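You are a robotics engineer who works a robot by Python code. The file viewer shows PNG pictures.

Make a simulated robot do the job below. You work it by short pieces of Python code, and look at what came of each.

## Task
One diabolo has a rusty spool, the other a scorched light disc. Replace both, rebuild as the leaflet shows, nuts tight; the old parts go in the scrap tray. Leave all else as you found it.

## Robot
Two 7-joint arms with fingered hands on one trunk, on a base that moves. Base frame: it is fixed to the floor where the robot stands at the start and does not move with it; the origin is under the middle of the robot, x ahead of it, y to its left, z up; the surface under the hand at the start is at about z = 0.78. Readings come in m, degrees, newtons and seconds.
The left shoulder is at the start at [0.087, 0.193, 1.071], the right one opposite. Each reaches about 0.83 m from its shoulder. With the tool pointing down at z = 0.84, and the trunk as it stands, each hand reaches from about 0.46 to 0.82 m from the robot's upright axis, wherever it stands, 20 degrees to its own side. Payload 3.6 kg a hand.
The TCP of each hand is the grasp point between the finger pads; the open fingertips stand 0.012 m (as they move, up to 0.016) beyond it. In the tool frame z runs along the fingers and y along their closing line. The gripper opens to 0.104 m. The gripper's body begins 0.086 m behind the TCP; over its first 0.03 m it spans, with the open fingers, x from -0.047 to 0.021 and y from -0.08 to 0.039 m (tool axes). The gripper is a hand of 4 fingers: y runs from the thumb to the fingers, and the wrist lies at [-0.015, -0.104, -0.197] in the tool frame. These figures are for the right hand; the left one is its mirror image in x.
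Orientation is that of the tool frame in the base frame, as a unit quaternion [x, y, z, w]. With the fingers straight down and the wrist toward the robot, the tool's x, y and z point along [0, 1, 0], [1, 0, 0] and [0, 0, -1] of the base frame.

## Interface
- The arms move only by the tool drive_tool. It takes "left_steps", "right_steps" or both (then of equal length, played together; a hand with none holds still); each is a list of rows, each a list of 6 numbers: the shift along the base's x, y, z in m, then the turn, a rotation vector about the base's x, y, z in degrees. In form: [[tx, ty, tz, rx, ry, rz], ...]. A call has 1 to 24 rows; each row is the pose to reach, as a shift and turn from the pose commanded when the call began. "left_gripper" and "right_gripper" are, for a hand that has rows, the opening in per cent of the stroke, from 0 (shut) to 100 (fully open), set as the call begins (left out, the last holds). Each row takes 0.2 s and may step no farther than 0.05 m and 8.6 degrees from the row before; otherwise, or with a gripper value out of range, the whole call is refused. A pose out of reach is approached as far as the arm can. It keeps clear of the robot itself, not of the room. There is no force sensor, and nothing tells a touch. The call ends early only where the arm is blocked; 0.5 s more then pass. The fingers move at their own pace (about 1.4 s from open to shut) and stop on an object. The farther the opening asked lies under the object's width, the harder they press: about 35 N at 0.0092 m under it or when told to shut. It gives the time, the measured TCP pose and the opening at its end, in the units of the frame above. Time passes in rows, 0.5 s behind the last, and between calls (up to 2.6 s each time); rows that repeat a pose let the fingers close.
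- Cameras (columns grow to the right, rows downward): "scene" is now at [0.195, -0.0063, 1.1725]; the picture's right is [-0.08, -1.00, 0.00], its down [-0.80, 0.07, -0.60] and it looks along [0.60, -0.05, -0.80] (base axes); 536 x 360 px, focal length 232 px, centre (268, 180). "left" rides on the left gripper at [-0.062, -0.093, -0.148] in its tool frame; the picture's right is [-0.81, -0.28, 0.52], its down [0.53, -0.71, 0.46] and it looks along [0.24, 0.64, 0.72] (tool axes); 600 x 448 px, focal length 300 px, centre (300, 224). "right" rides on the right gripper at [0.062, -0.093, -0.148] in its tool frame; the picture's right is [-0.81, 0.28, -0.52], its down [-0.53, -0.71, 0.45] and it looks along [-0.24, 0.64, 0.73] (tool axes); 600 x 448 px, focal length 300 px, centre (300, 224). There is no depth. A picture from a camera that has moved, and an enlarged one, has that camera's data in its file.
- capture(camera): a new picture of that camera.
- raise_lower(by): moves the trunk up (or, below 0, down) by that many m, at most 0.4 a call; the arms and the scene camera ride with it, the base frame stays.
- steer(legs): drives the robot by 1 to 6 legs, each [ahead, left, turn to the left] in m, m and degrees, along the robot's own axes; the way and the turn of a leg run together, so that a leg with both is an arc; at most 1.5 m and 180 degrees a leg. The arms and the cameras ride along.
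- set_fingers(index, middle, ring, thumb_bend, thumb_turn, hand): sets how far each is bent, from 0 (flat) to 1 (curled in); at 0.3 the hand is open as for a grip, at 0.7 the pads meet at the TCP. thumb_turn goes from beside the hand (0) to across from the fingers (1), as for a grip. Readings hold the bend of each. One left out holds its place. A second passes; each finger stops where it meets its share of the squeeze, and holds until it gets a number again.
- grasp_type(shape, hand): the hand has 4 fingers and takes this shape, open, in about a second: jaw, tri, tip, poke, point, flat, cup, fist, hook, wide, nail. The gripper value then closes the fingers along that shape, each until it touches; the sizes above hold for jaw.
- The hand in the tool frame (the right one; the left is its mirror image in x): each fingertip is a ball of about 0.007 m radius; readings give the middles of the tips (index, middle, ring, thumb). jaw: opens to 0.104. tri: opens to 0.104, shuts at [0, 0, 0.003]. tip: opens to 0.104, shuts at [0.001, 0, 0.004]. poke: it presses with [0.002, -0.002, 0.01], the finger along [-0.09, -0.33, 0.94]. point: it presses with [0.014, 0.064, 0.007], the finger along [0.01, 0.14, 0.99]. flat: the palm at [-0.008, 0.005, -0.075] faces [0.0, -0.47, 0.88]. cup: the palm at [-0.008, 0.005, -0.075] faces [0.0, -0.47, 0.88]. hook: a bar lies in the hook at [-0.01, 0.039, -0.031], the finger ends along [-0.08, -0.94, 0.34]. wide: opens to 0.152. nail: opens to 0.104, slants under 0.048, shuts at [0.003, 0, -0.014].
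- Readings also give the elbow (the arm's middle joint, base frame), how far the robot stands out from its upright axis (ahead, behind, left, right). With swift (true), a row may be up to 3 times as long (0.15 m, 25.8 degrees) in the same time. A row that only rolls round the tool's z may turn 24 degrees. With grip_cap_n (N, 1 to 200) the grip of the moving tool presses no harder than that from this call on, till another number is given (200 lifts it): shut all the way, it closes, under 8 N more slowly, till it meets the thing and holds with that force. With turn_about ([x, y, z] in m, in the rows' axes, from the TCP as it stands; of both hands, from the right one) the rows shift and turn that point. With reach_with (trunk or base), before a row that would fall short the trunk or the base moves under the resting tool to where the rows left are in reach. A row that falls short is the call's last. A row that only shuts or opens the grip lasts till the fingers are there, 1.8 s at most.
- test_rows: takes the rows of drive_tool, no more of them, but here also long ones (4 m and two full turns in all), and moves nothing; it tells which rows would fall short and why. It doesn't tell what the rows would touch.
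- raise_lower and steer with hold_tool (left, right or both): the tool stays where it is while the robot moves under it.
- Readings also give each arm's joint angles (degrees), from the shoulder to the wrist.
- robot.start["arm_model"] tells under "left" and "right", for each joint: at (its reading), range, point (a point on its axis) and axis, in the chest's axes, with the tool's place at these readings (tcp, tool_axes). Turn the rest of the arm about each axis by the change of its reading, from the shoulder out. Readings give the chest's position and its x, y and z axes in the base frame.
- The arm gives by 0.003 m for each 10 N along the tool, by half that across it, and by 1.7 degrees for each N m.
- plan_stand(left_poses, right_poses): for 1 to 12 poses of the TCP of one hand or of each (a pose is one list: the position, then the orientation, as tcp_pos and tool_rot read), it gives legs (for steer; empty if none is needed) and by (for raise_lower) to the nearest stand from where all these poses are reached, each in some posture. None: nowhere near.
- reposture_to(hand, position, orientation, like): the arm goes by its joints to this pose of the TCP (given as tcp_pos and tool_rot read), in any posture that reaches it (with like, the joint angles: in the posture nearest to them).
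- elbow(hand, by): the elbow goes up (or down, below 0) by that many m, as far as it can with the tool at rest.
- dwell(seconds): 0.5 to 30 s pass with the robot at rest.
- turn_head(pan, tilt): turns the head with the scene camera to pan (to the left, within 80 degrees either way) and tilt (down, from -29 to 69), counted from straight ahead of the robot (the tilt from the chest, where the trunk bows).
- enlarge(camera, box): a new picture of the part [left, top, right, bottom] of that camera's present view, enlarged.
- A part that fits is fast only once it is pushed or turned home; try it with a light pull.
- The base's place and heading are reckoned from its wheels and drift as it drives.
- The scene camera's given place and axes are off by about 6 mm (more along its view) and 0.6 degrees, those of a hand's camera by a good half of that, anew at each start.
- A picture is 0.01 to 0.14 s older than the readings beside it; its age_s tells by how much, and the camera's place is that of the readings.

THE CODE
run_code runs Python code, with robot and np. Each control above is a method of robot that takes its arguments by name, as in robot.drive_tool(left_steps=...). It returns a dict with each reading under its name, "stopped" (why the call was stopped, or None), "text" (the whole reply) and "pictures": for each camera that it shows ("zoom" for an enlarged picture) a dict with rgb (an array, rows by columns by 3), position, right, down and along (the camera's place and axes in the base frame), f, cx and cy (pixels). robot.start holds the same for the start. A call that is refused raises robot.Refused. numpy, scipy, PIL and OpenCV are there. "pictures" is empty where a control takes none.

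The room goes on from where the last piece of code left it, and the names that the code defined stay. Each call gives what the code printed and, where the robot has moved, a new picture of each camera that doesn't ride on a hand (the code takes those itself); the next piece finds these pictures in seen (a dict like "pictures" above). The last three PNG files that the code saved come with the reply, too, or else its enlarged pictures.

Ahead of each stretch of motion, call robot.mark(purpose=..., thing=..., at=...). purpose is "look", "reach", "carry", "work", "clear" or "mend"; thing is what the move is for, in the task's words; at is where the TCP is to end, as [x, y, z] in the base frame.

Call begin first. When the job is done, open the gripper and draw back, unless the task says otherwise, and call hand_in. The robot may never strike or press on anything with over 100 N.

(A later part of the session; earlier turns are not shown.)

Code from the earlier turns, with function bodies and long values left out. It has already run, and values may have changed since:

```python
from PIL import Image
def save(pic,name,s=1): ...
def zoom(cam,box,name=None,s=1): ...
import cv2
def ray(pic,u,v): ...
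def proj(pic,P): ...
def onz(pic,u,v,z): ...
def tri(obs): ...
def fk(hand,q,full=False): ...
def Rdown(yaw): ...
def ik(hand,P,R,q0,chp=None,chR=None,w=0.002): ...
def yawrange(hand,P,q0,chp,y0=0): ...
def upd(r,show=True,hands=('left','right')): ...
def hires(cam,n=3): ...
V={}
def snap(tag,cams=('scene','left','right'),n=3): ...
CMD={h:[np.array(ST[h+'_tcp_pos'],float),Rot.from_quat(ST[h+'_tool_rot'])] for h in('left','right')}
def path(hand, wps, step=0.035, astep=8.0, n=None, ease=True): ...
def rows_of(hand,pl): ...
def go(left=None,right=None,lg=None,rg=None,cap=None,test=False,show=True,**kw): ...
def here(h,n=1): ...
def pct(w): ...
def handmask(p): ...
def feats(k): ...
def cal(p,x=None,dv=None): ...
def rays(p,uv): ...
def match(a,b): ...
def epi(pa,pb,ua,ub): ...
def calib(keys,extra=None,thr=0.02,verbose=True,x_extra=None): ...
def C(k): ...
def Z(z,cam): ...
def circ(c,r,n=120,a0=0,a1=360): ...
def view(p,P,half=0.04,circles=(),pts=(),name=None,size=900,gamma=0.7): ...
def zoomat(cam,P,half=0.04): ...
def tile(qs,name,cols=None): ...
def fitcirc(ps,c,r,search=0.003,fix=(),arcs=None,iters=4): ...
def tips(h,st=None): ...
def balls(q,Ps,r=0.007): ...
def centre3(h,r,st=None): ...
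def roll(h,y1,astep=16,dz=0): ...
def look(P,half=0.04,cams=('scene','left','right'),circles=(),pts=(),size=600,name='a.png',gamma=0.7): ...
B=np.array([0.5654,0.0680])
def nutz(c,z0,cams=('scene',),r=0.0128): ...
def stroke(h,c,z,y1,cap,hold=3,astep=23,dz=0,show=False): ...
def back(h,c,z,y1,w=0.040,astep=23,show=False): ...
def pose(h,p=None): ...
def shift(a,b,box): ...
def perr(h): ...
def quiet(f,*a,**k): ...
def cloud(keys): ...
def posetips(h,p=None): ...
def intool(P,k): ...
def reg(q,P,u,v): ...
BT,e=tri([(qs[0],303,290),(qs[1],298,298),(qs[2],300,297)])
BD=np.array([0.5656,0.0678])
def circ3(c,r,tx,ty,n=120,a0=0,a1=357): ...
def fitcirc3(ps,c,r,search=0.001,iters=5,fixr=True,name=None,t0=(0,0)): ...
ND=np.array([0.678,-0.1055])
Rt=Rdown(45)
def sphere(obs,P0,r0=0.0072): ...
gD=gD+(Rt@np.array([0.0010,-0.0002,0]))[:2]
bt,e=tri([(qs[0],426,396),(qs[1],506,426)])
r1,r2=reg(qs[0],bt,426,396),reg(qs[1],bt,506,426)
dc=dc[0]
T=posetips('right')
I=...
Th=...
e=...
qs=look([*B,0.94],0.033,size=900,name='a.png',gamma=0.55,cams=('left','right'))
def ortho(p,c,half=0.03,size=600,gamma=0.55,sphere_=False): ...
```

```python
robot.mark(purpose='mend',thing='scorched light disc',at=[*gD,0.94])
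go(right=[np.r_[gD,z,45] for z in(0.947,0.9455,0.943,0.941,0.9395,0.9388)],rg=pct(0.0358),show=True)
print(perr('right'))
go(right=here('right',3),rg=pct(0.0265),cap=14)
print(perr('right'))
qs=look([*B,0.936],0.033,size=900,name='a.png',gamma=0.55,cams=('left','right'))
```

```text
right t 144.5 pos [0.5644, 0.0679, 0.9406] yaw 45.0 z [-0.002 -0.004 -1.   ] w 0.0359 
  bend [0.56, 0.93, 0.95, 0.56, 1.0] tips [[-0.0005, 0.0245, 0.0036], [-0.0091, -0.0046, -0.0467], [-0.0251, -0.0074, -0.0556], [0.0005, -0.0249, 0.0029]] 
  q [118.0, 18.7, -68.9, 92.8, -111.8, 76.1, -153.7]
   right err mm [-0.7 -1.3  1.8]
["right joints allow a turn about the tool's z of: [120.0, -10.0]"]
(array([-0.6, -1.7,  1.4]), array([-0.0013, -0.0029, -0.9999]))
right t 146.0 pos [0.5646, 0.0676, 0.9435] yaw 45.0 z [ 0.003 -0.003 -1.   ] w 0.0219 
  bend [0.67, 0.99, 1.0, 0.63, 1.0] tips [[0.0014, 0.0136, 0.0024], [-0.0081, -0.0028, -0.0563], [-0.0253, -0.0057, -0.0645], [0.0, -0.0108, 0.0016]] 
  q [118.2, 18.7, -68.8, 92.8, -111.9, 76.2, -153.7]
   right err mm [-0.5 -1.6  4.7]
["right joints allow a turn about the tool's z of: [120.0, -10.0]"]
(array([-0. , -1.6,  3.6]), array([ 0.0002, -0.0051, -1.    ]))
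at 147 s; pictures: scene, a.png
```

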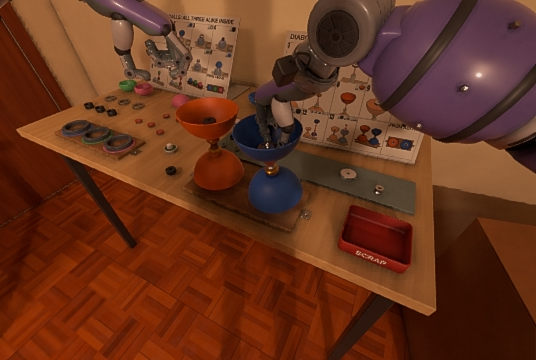

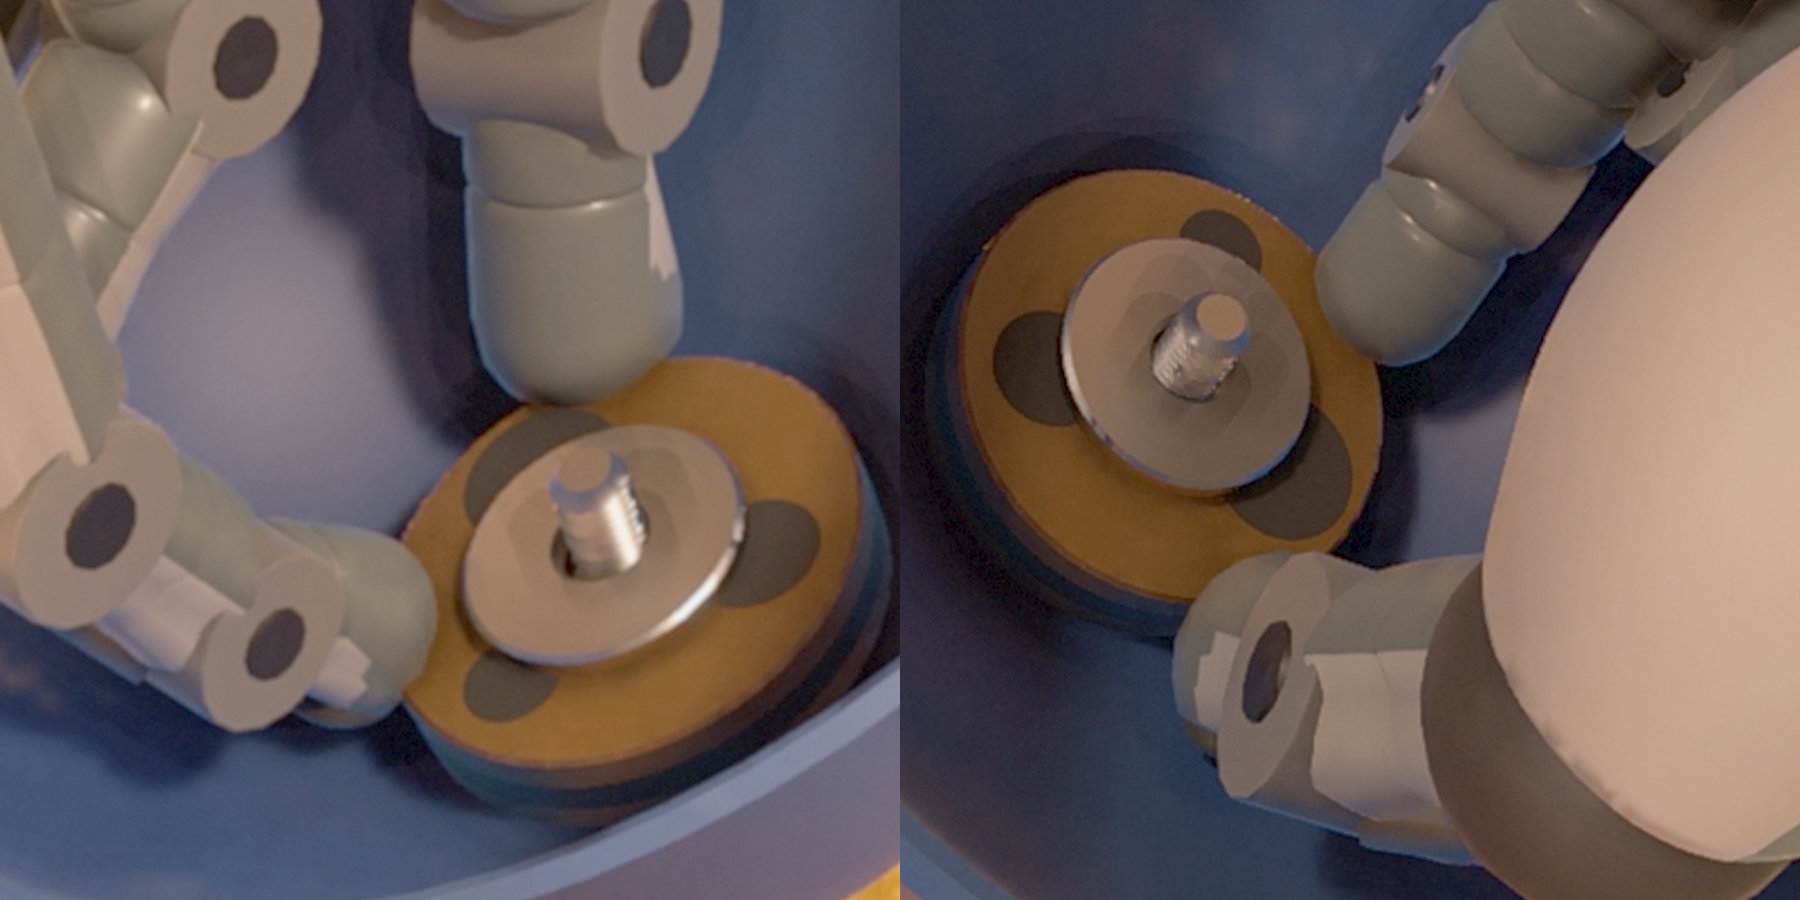

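```python
bt,e=tri([(qs[0],584,470),(qs[1],322,317)]);print(bt,e)
r1,r2=reg(qs[0],bt,584,470),reg(qs[1],bt,322,317)
print('disc',fitcirc3([r1,r2],[bt[0]+.001,bt[1]-.001,bt[2]-0.012],0.019,search=0.002,t0=(-.1,-.1)))
q2=look([*B,0.89],0.11,name='b.png',circles=[([*B,0.9706],0.06)],size=600)
qs=look([*B,0.936],0.04,name='a.png',size=600)
```

```text
[0.5545 0.0807 0.9408] [0.0006, 0.0006]
disc (array([0.5558, 0.0795, 0.9299]), array([-5.7, -2.4]), np.float64(0.019), 0.12)
at 147 s; pictures: b.png, a.png
```

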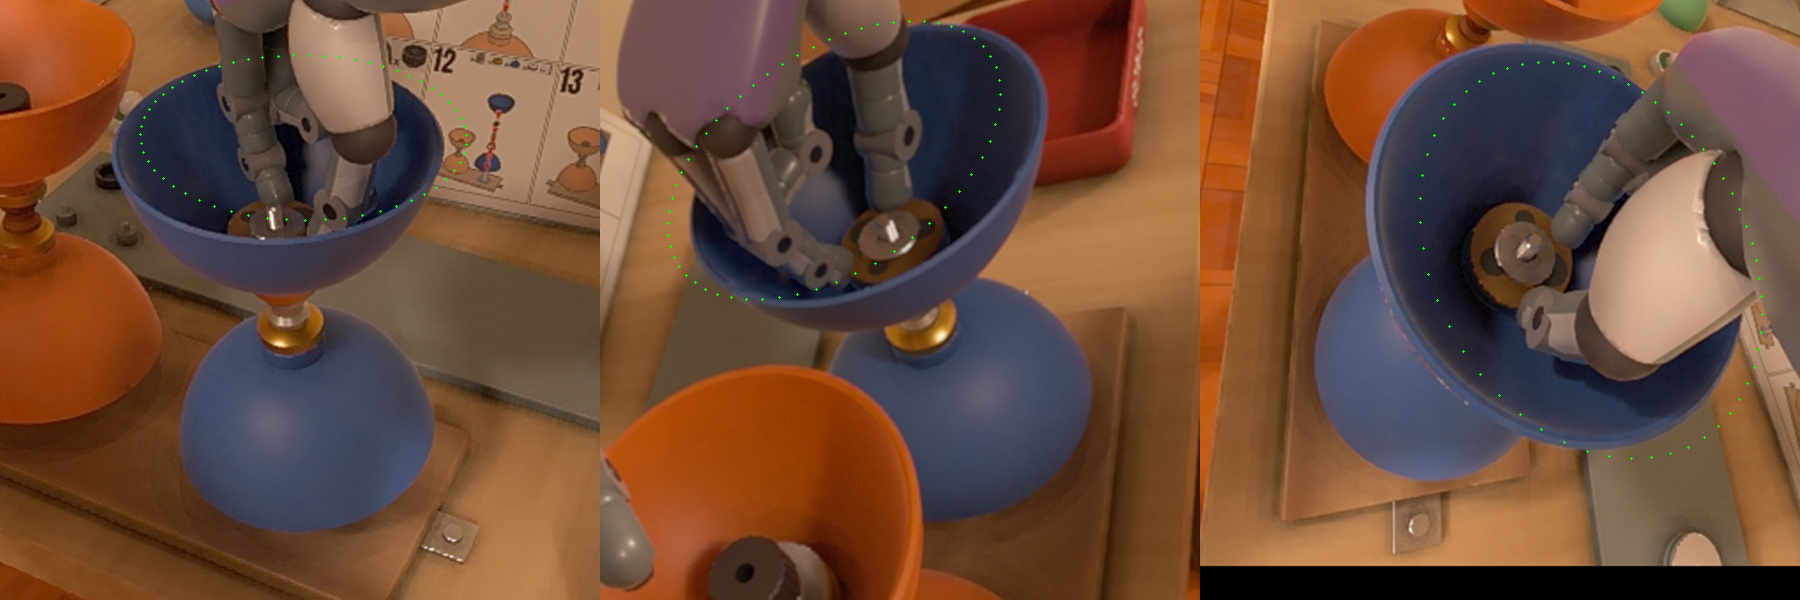

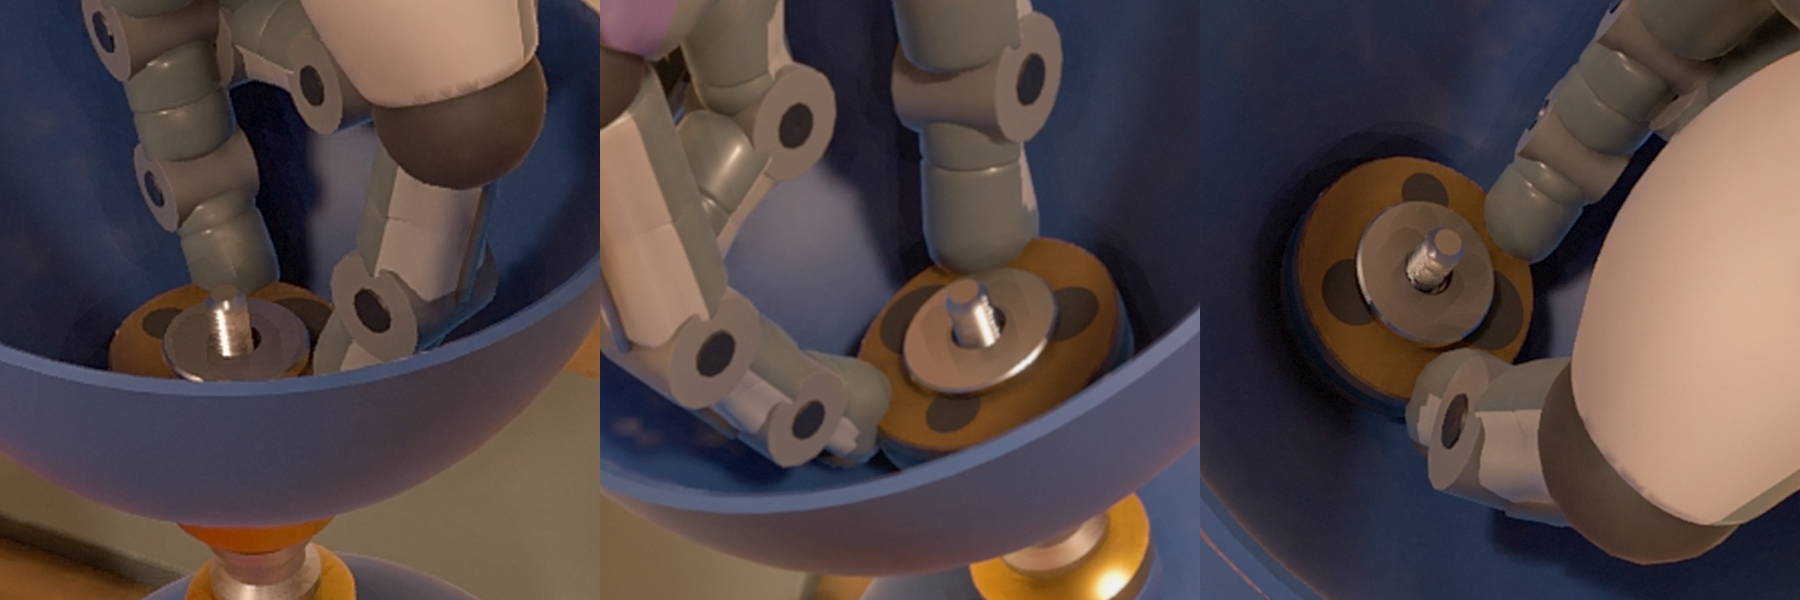

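```python
robot.mark(purpose='mend',thing='blue diabolo',at=[*B,0.998])
p0=CMD['right'][0].copy()
d=np.array([0.0092,-0.0108,0])
pr=[np.r_[p0+d*s+[0,0,dz],45] for s,dz in((0.05,0.002),(0.2,0.003),(0.4,0.003),(0.6,0.003),(0.8,0.003),(1.0,0.003),(1,0.003))]
go(right=pr,rg=pct(0.029))
print(perr('right'))
qs=look([*B,0.936],0.04,name='a.png',size=600,circles=[([*BD,0.9307],0.019)],pts=[BT])
```

```text
right t 149.1 pos [0.5738, 0.057, 0.9424] yaw 44.8 z [-0.002 -0.004 -1.   ] w 0.0282 
  bend [0.58, 0.93, 0.96, 0.59, 1.0] tips [[0.0003, 0.0212, 0.0042], [-0.0095, -0.0039, -0.0474], [-0.0248, -0.0071, -0.0557], [-0.0002, -0.0214, 0.003]] 
  q [118.1, 19.7, -68.4, 91.4, -110.7, 75.7, -156.1]
   right err mm [-0.5 -1.4  0.6]
["right joints allow a turn about the tool's z of: [130.0, -10.0]"]
(array([ 0.2, -0.7, -0.4]), array([-0.0035, -0.0013, -1.    ]))
at 149 s; pictures: scene, a.png
```

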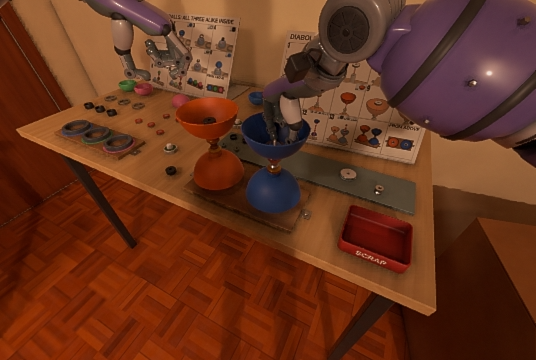

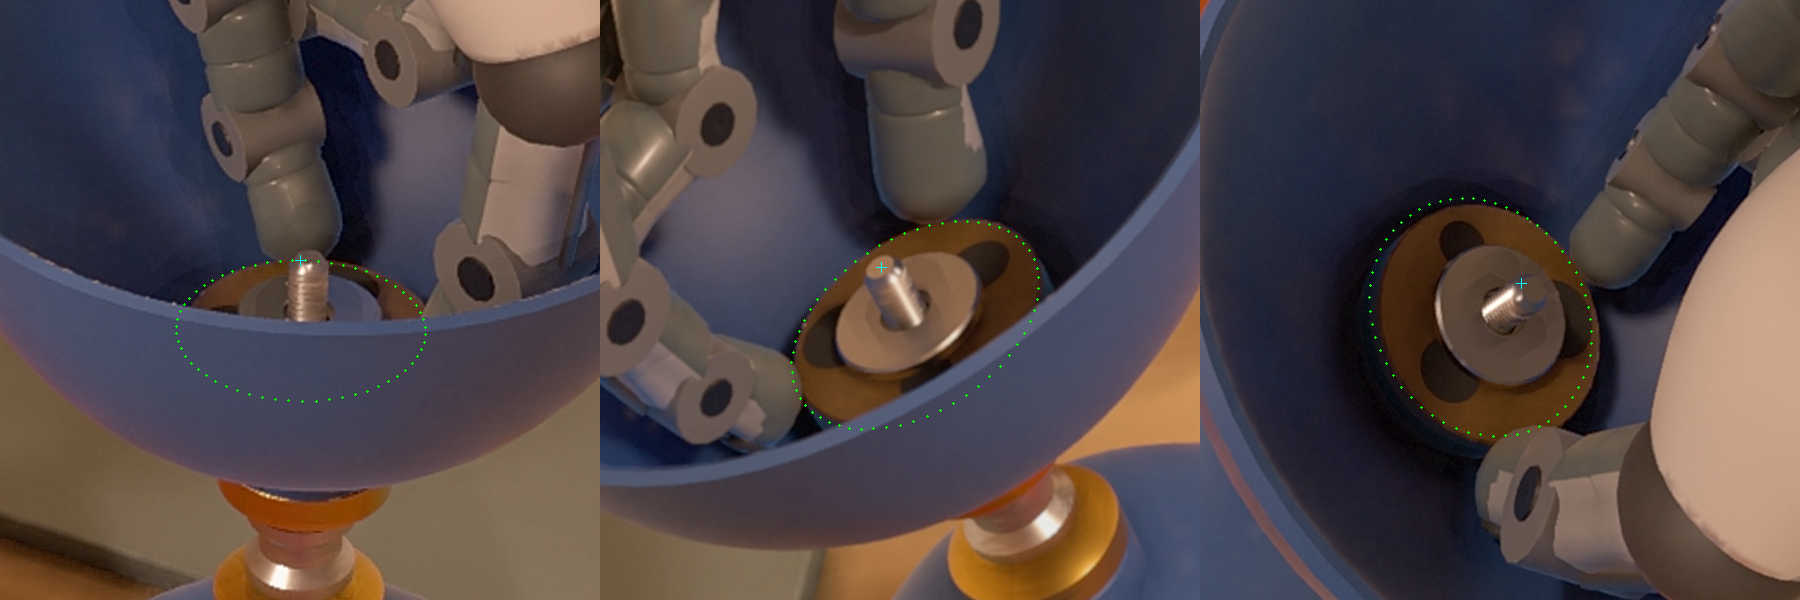

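```python
robot.mark(purpose='reach',thing='washer of the blue diabolo',at=[*gD,0.9435])
p0=CMD['right'][0].copy()
gW=gD+[0.0002,-0.0003]
pr=[np.r_[p0[:2]+(gW-p0[:2])*s,z,45] for s,z in((0.05,0.945),(0.3,0.948),(0.7,0.949),(1,0.948),(1,0.946),(1,0.9455))]
go(right=pr)
print(perr('right'))
qs=look([*B,0.936],0.033,size=900,name='a.png',gamma=0.55,cams=('left','right'))
```

```text
right t 150.3 pos [0.5653, 0.0669, 0.9455] yaw 45.0 z [-0.003 -0.003 -1.   ] w 0.0283 
  bend [0.58, 0.93, 0.95, 0.59, 1.0] tips [[0.0003, 0.0212, 0.0042], [-0.0085, -0.0038, -0.047], [-0.0248, -0.0068, -0.0554], [-0.0002, -0.0214, 0.003]] 
  q [118.6, 18.7, -68.7, 92.6, -111.2, 76.6, -153.8]
   right err mm [ 0. -2.  0.]
["right joints allow a turn about the tool's z of: [120.0, -10.0]"]
(array([-1.3, -1.8, -0.2]), array([-0.0032, -0.0055, -1.    ]))
at 150 s; pictures: scene, a.png
```

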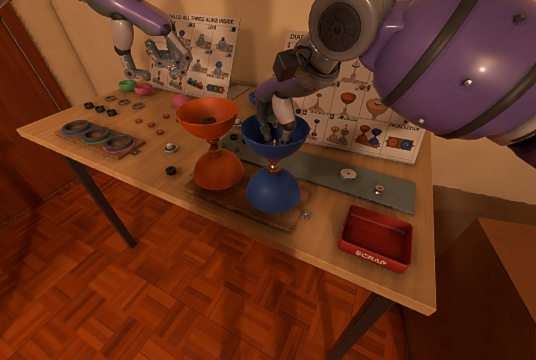

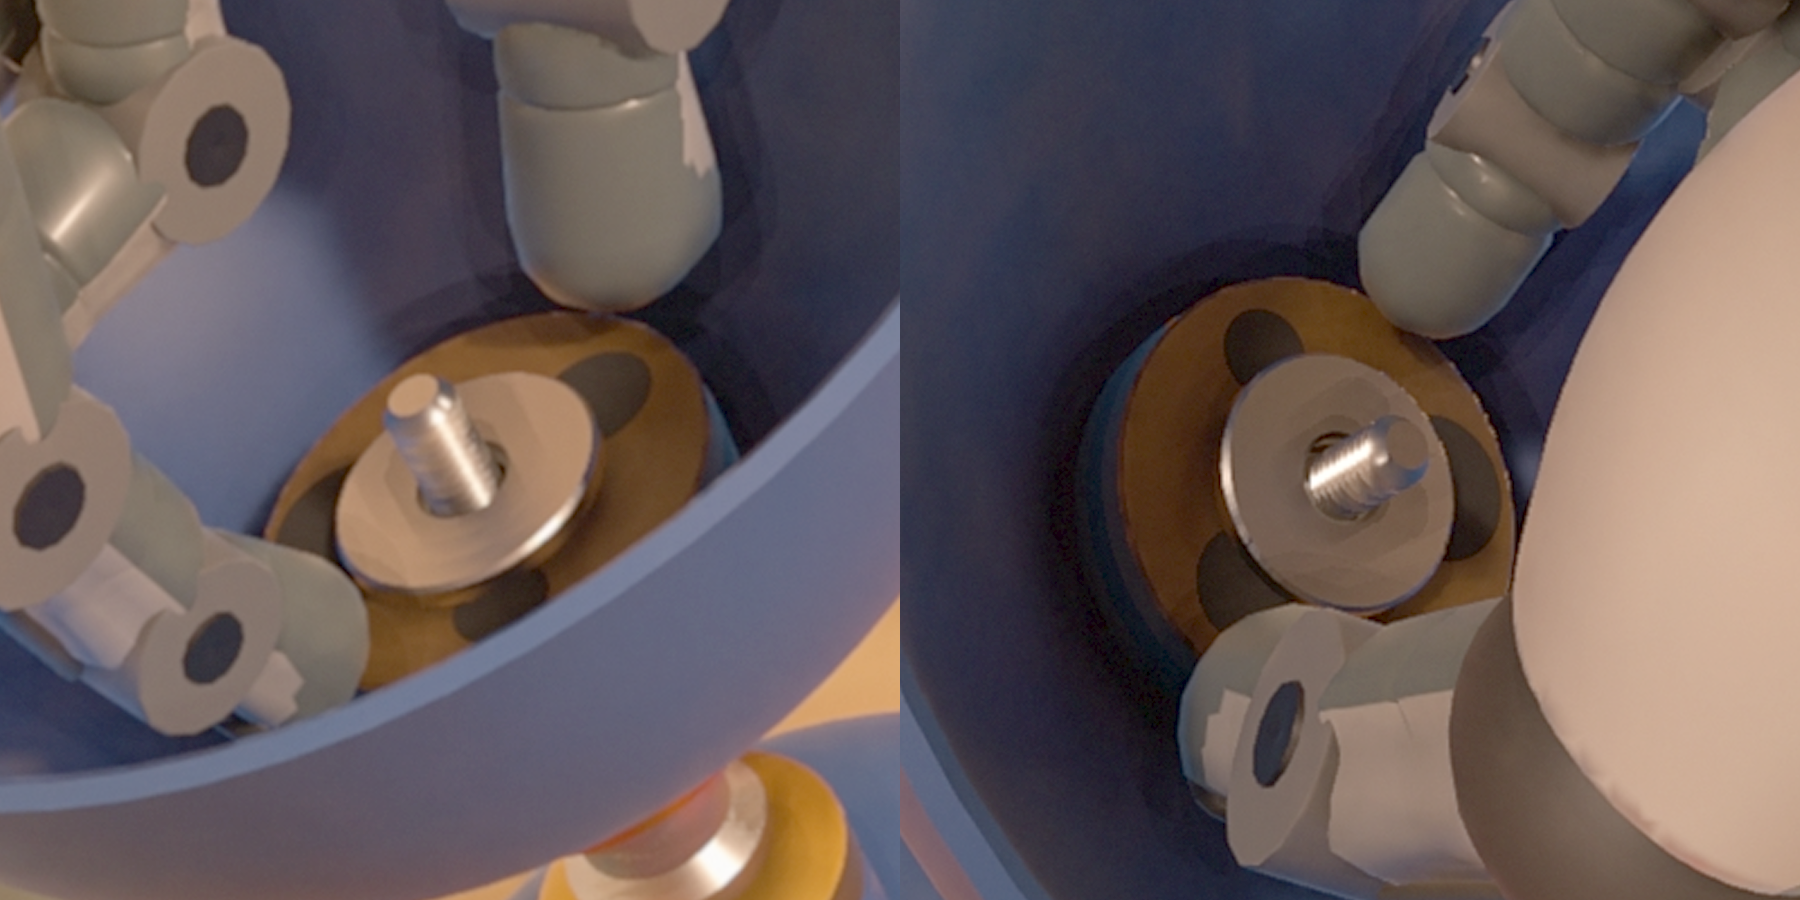

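```python
bt,e=tri([(qs[0],413,396),(qs[1],508,447)]);print(bt,e)
r1,r2=reg(qs[0],bt,413,396),reg(qs[1],bt,508,447)
dc=fitcirc3([r1,r2],[*bt[:2],0.931],0.019,search=0.0015);print('disc',dc);dc=dc[0]
wc=fitcirc3([r1,r2],[*bt[:2],dc[2]+0.0025],0.0108,search=0.0012);print('washer',wc);wc=wc[0]
T=posetips('right')
I=sphere([(r1,[(315,555),(345,572),(362,600),(370,635),(360,680)]),(r2,[(460,240),(459,275),(475,305),(505,330),(540,339),(575,329),(600,308)])],T[0],0.007)
Th=sphere([(r1,[(510,235),(520,262),(545,290),(580,306),(615,311),(650,300),(685,275),(712,240)]),(r2,[(279,730),(281,695),(296,662),(330,630),(280,760)])],T[3],0.0086)
for n,(P,r_,e) in(('I',I),('T',Th)):
    d=Rt.T@(P-wc)*1e3;print(n,P,r_,e,d.round(1),'above disc',round((P[2]-dc[2])*1e3,1))
```

```text
[0.5666 0.0662 0.9413] [0.0004, 0.0004]
disc (array([0.5658, 0.0665, 0.9294]), array([ 0.2, -0.1]), np.float64(0.019), 0.09)
washer (array([0.5664, 0.0665, 0.9317]), array([-0. , -0.3]), np.float64(0.0108), 0.09)
I [0.5809 0.0816 0.9366] 7.0 0.16 [ 0.4 20.9 -4.9] above disc 7.2
T [0.5494 0.0495 0.9381] 8.7 0.23 [ -0.  -24.   -6.4] above disc 8.7
at 150 s; pictures: none, as the robot has not moved
```

```python
gW=gW+(Rt@np.array([-0.0002,0.0008,0]))[:2]
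robot.mark(purpose='carry',thing='washer of the blue diabolo',at=[*ND,0.81])
go(right=[np.r_[gW,0.9442,45]]*2,show=False)
go(right=[np.r_[gW,z,45] for z in(0.9442,0.9442,0.9442,0.9452,0.947,0.949)],rg=pct(0.017),cap=7)
print(perr('right'))
qs=look([*B,0.938],0.028,size=900,name='a.png',gamma=0.55,cams=('left','right'))
```

```text
["right joints allow a turn about the tool's z of: [120.0, -10.0]"]
right t 153.1 pos [0.5649, 0.0676, 0.9507] yaw 44.9 z [-0.001 -0.002 -1.   ] w 0.0195 
  bend [0.63, 1.0, 1.0, 0.62, 1.0] tips [[0.0004, 0.0149, 0.0041], [-0.0083, -0.0033, -0.058], [-0.0249, -0.0035, -0.0648], [-0.0002, -0.0184, 0.0027]] 
  q [119.2, 18.3, -68.5, 92.0, -110.8, 76.8, -154.0]
   right err mm [-1.1 -1.7  1.7]
["right joints allow a turn about the tool's z of: [120.0, -10.0]"]
(array([0.7, 0.6, 1.8]), array([-0.001, -0.002, -1.   ]))
at 153 s; pictures: scene, a.png
```

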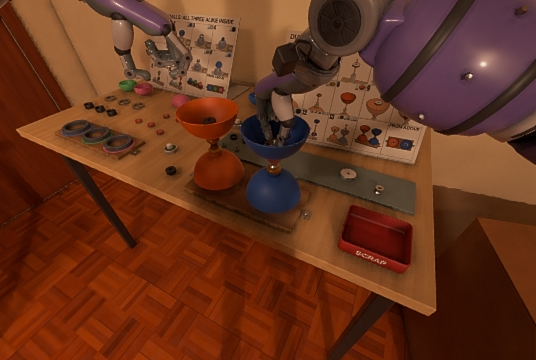

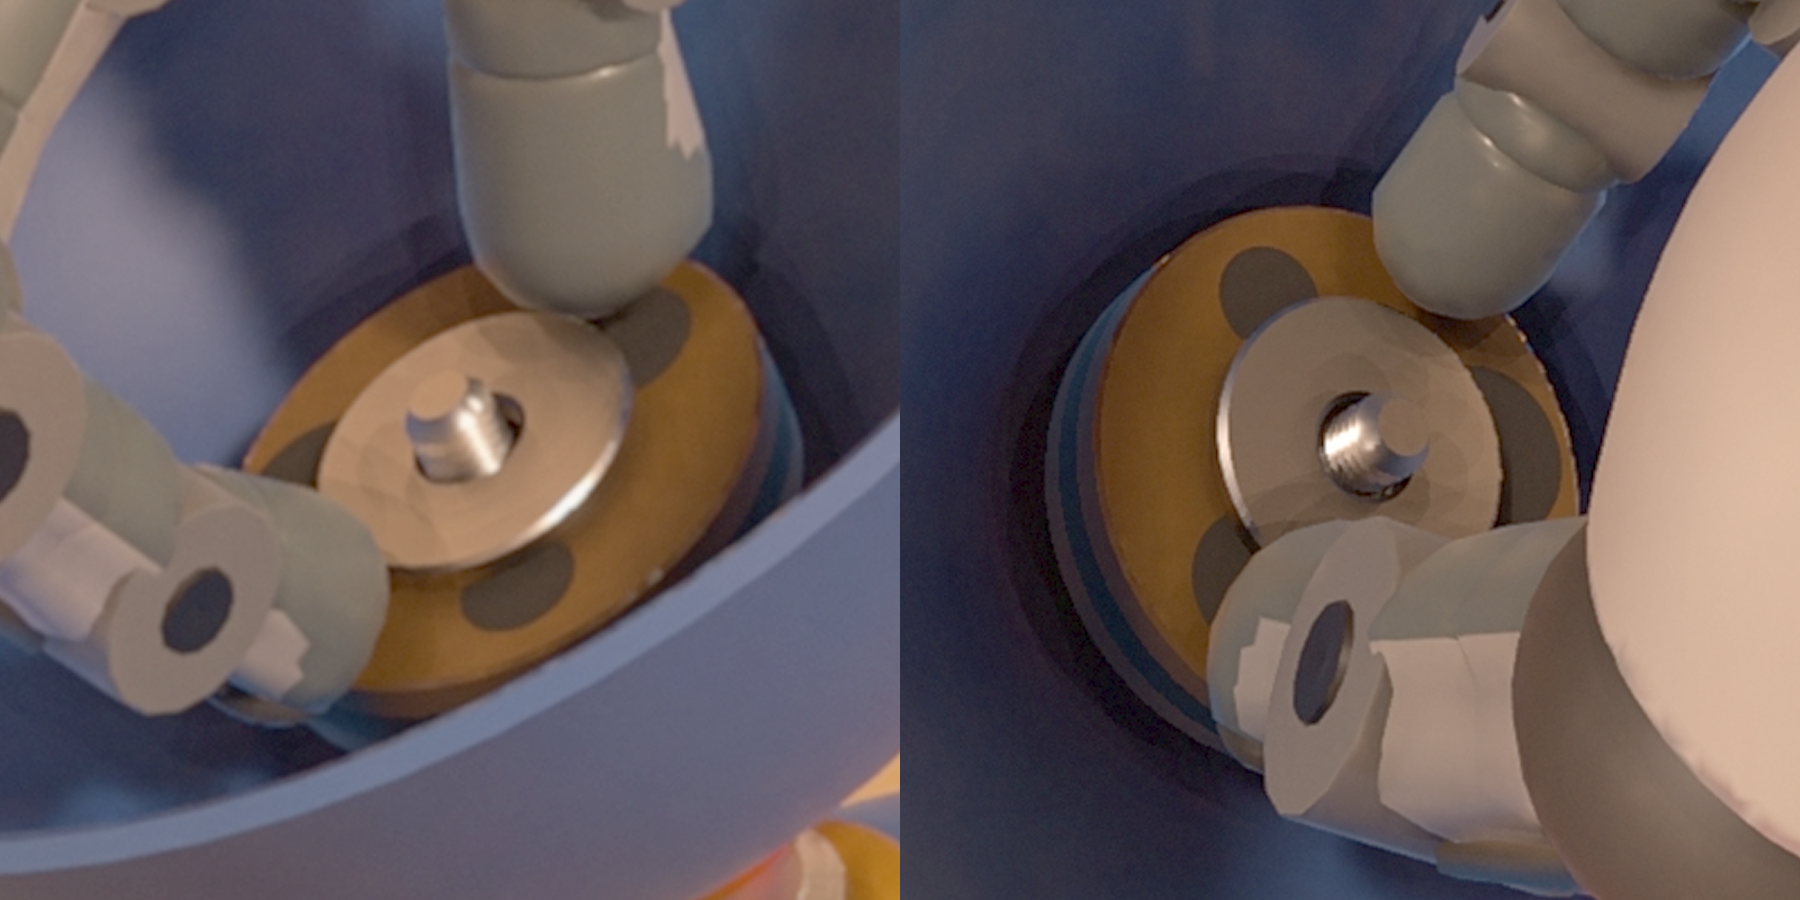

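```python
bt,e=tri([(qs[0],437,396),(qs[1],505,428)]);print(bt,e)
r1,r2=reg(qs[0],bt,437,396),reg(qs[1],bt,505,428)
for z in(0.931,0.935):
    dc=fitcirc3([r1,r2],[*bt[:2],z],0.019,search=0.0015);print('disc',dc)
wc=fitcirc3([r1,r2],[*bt[:2],0.938],0.0108,search=0.0015);print('washer',wc);wc=wc[0]
q2=look([*B,0.94],0.035,size=900,name='a.png',gamma=0.55,cams=('scene',),circles=[([*BD,0.9307],0.019)],pts=[BT])
q2=look([*B,0.89],0.11,name='b.png',circles=[([*B,0.9706],0.06)],size=600)
```

```text
[0.5653 0.0678 0.9434] [0.0011, 0.0011]
disc (array([0.5649, 0.0679, 0.9318]), array([-0.6,  1.1]), np.float64(0.019), 0.14)
disc (array([0.5645, 0.0678, 0.9364]), array([-1.4, -1.7]), np.float64(0.019), 0.09)
washer (array([0.5644, 0.0681, 0.939 ]), array([-2.6, -4.2]), np.float64(0.0108), 0.09)
at 153 s; pictures: a.png, b.png
```

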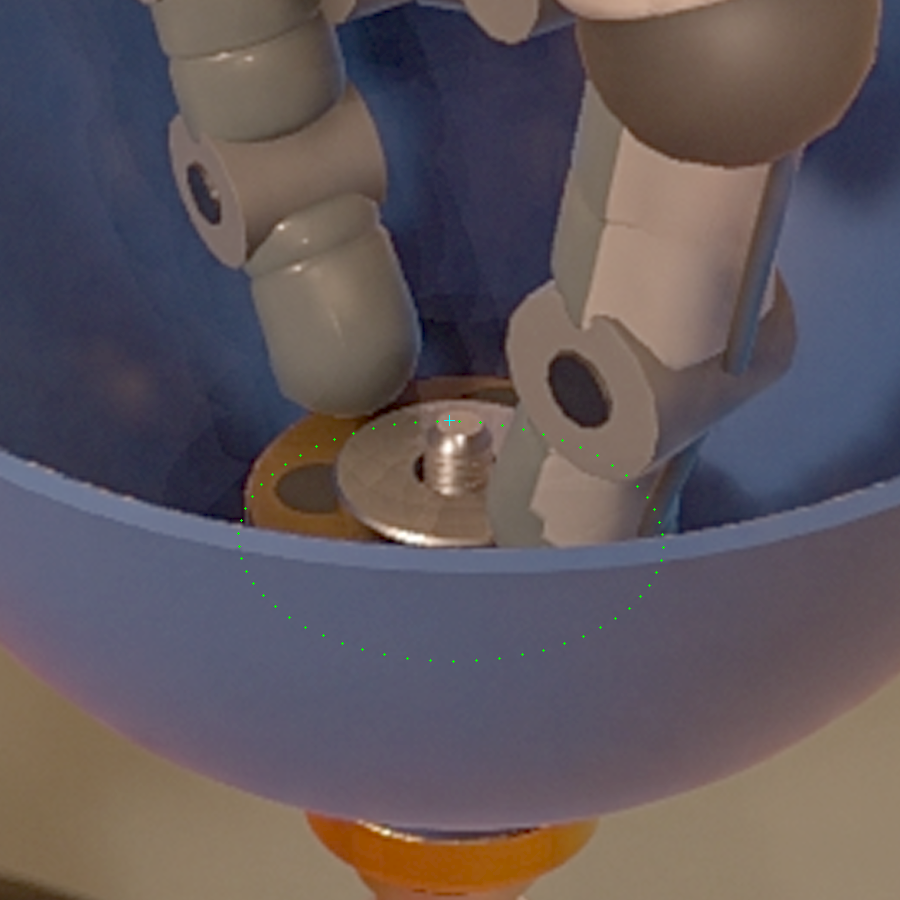

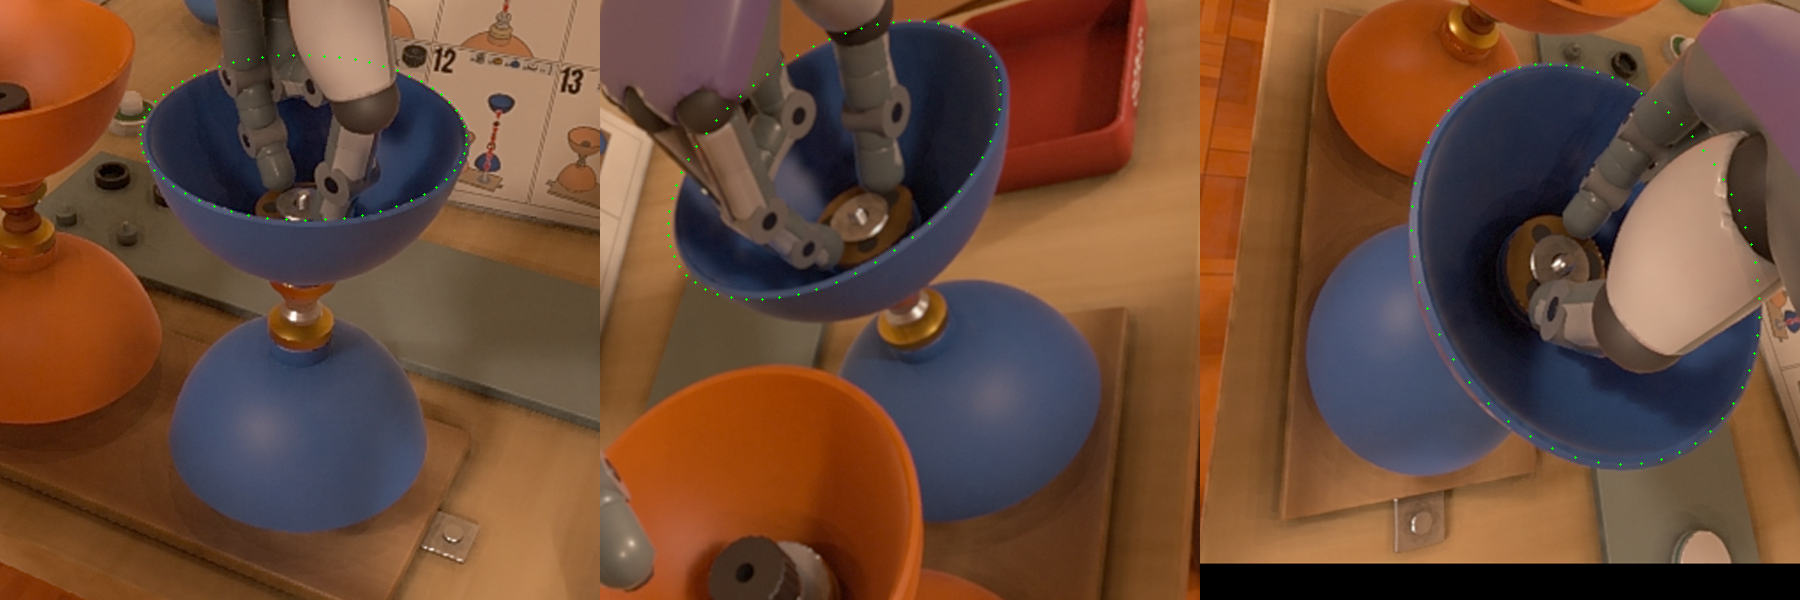

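```python
def handzoom(h,box): 
    z=robot.enlarge(camera=h,box=box)['pictures']['zoom'];z['cam']=h;return z
b=robot.capture(camera='right')['pictures']['right'];b['cam']='right'
c=proj(cal(b),[0.5645,0.0678,0.9364]);print(c)
HB=[int(c[0]-67),int(c[1]-50),int(c[0]+67),int(c[1]+50)]
H1=handzoom('right',HB)
robot.mark(purpose='carry',thing='scorched light disc with the washer on it',at=[0.672,-0.048,0.805])
go(right=[np.r_[gW,z,45] for z in(0.9505,0.953,0.9555,0.958)])
H2=handzoom('right',HB)
g=lambda z:(255*(z['rgb']/255.)**.55).astype(np.uint8)
Image.fromarray(np.hstack([g(H1),g(H2)])).resize((1800,672),Image.LANCZOS).save('b.png')
print(shift(H1,H2,(120,60,330,330)))
qs=look([*B,0.945],0.03,size=600,name='a.png',gamma=0.55,pts=[BT])
```

```text
[286.9286 292.9758]
right t 154.3 pos [0.5664, 0.068, 0.9582] yaw 44.9 z [-0.001 -0.002 -1.   ] w 0.0195 
  bend [0.63, 1.0, 1.0, 0.62, 1.0] tips [[0.0004, 0.0149, 0.0041], [-0.0085, -0.0025, -0.0585], [-0.0248, -0.0045, -0.067], [-0.0002, -0.0184, 0.0027]] 
  q [120.0, 18.2, -68.0, 91.7, -110.1, 77.5, -154.1]
   right err mm [ 0.4 -1.3  0.2]
["right joints allow a turn about the tool's z of: [120.0, -10.0]"]
[-0.37 -0.14]
at 154 s; pictures: scene, b.png, a.png
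```

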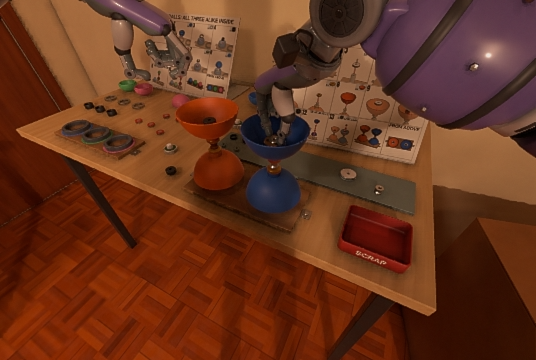

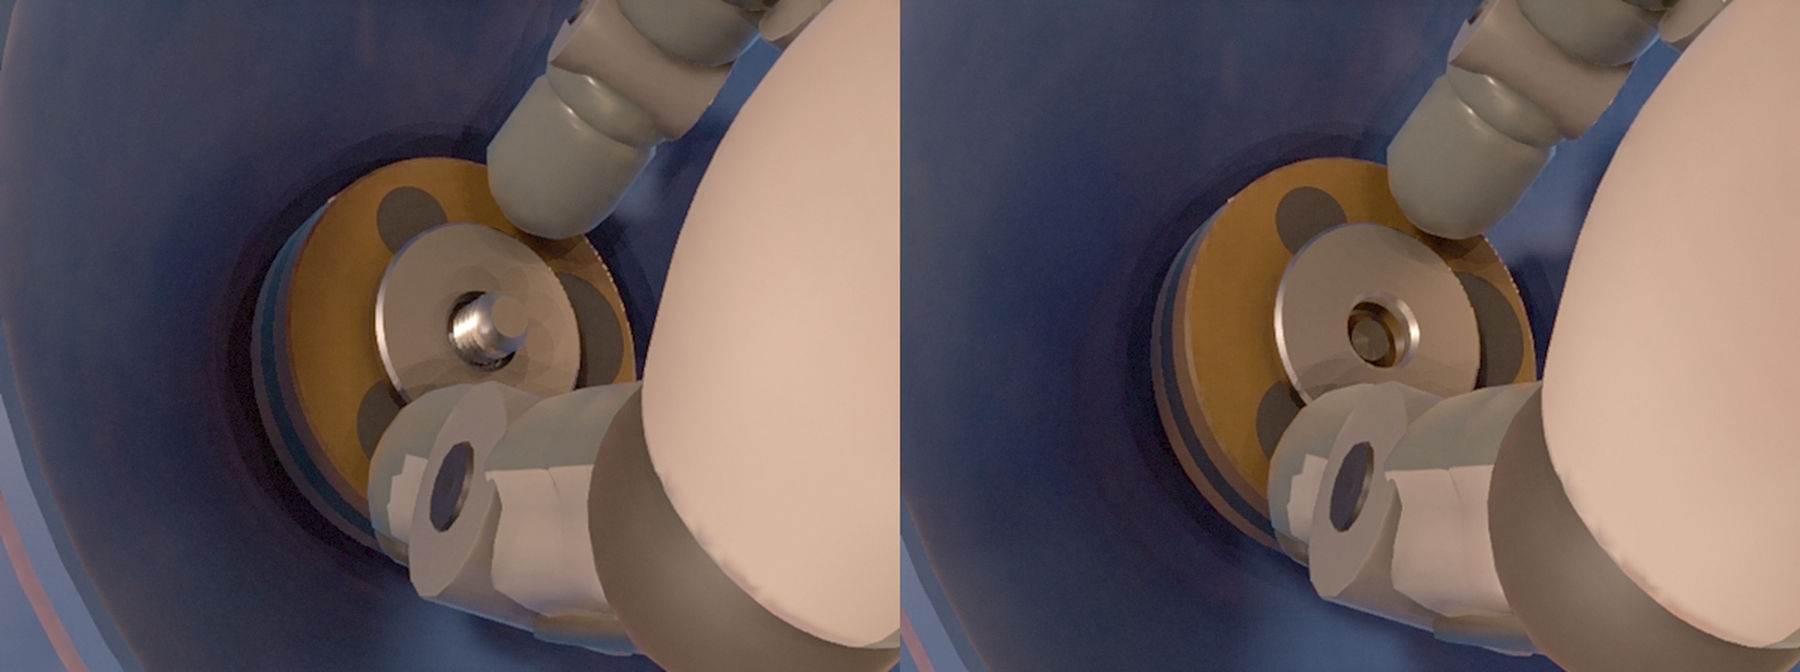

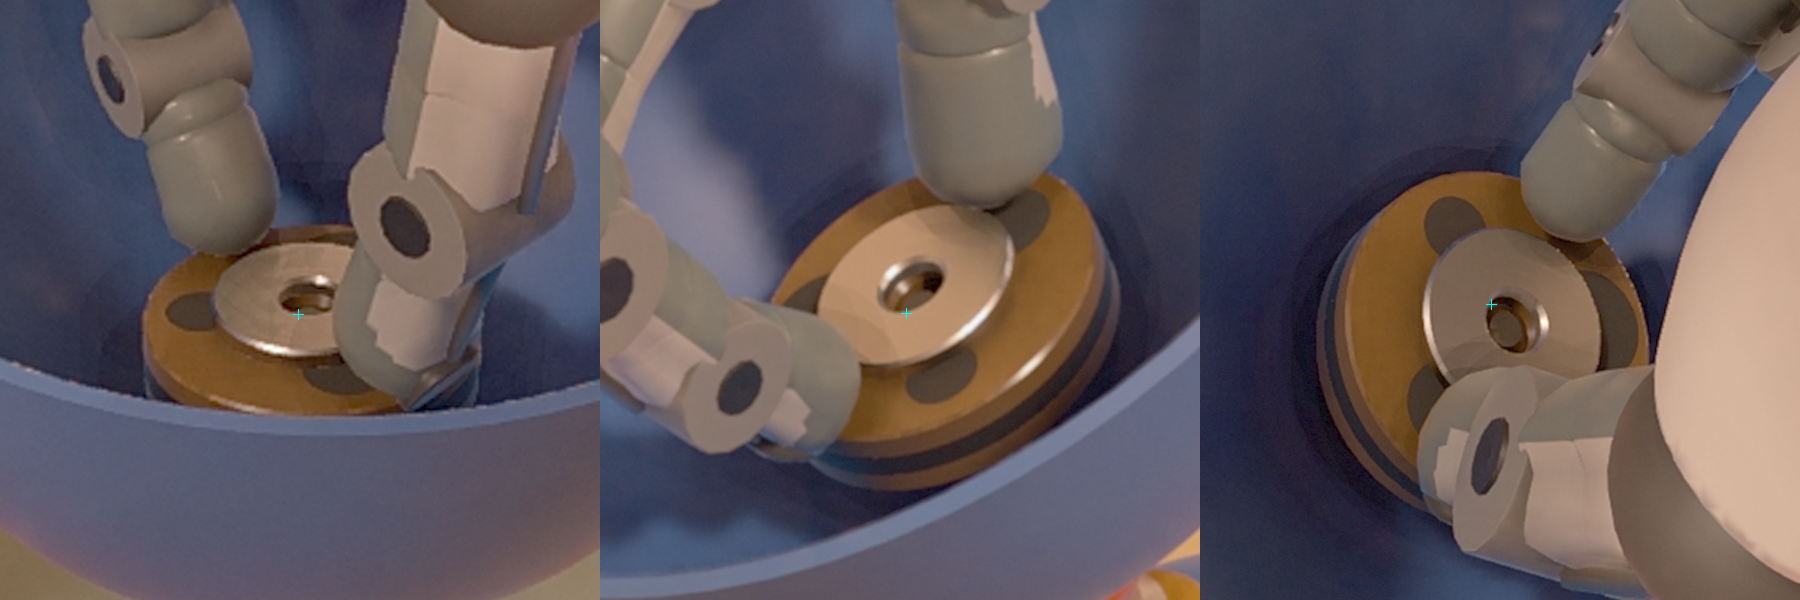

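```python
OD=np.array([0.672,-0.046])
pr=[np.r_[gW,z,45] for z in(0.962,0.968)]
sv=CMD['right'][0].copy();CMD['right'][0]=pr[-1][:3].copy()
pr+=path('right',[([*gW,1.0],45),([gW[0]+0.02,gW[1]-0.025,1.012],41),([0.655,-0.035,1.005],28),([*OD,0.96],22),([*OD,0.83],20),([*OD,0.818],20)],step=0.024)
CMD['right'][0]=sv
print(len(pr))
r=go(right=pr,test=True)
if r['text'].startswith('every'):
    go(right=pr)
    print(perr('right'))
    H3=handzoom('right',HB)
    Image.fromarray(np.hstack([g(H2),g(H3)])).resize((1800,672),Image.LANCZOS).save('b.png')
    qs=look([0.675,-0.07,0.80],0.06,size=900,name='a.png',gamma=0.6,cams=('scene','right'))
```

```text
19
every row is in reach
right fingertips at the last pose, as now bent (base frame): [[0.686, -0.043, 0.815], [0.673, -0.057, 0.877], [0.677, -0.073, 0.885], [0.654, -0.054, 0.816]]
right t 158.6 pos [0.6713, -0.0477, 0.8193] yaw 20.1 z [-0.003 -0.    -1.   ] w 0.0186 
  bend [0.63, 0.93, 0.95, 0.63, 1.0] tips [[0.0008, 0.0151, 0.0038], [-0.0088, -0.004, -0.0468], [-0.0251, -0.0064, -0.0553], [0.0, -0.0159, 0.0032]] 
  q [107.2, 24.8, -72.6, 77.6, -126.5, 64.3, -147.1]
   right err mm [-0.7 -1.7  1.3]
["right joints allow a turn about the tool's z of: [90.0, -10.0]"]
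(array([-1.3, -1.5, -0.2]), array([-0.0019, -0.0013, -1.    ]))
at 159 s; pictures: scene, b.png, a.png
```

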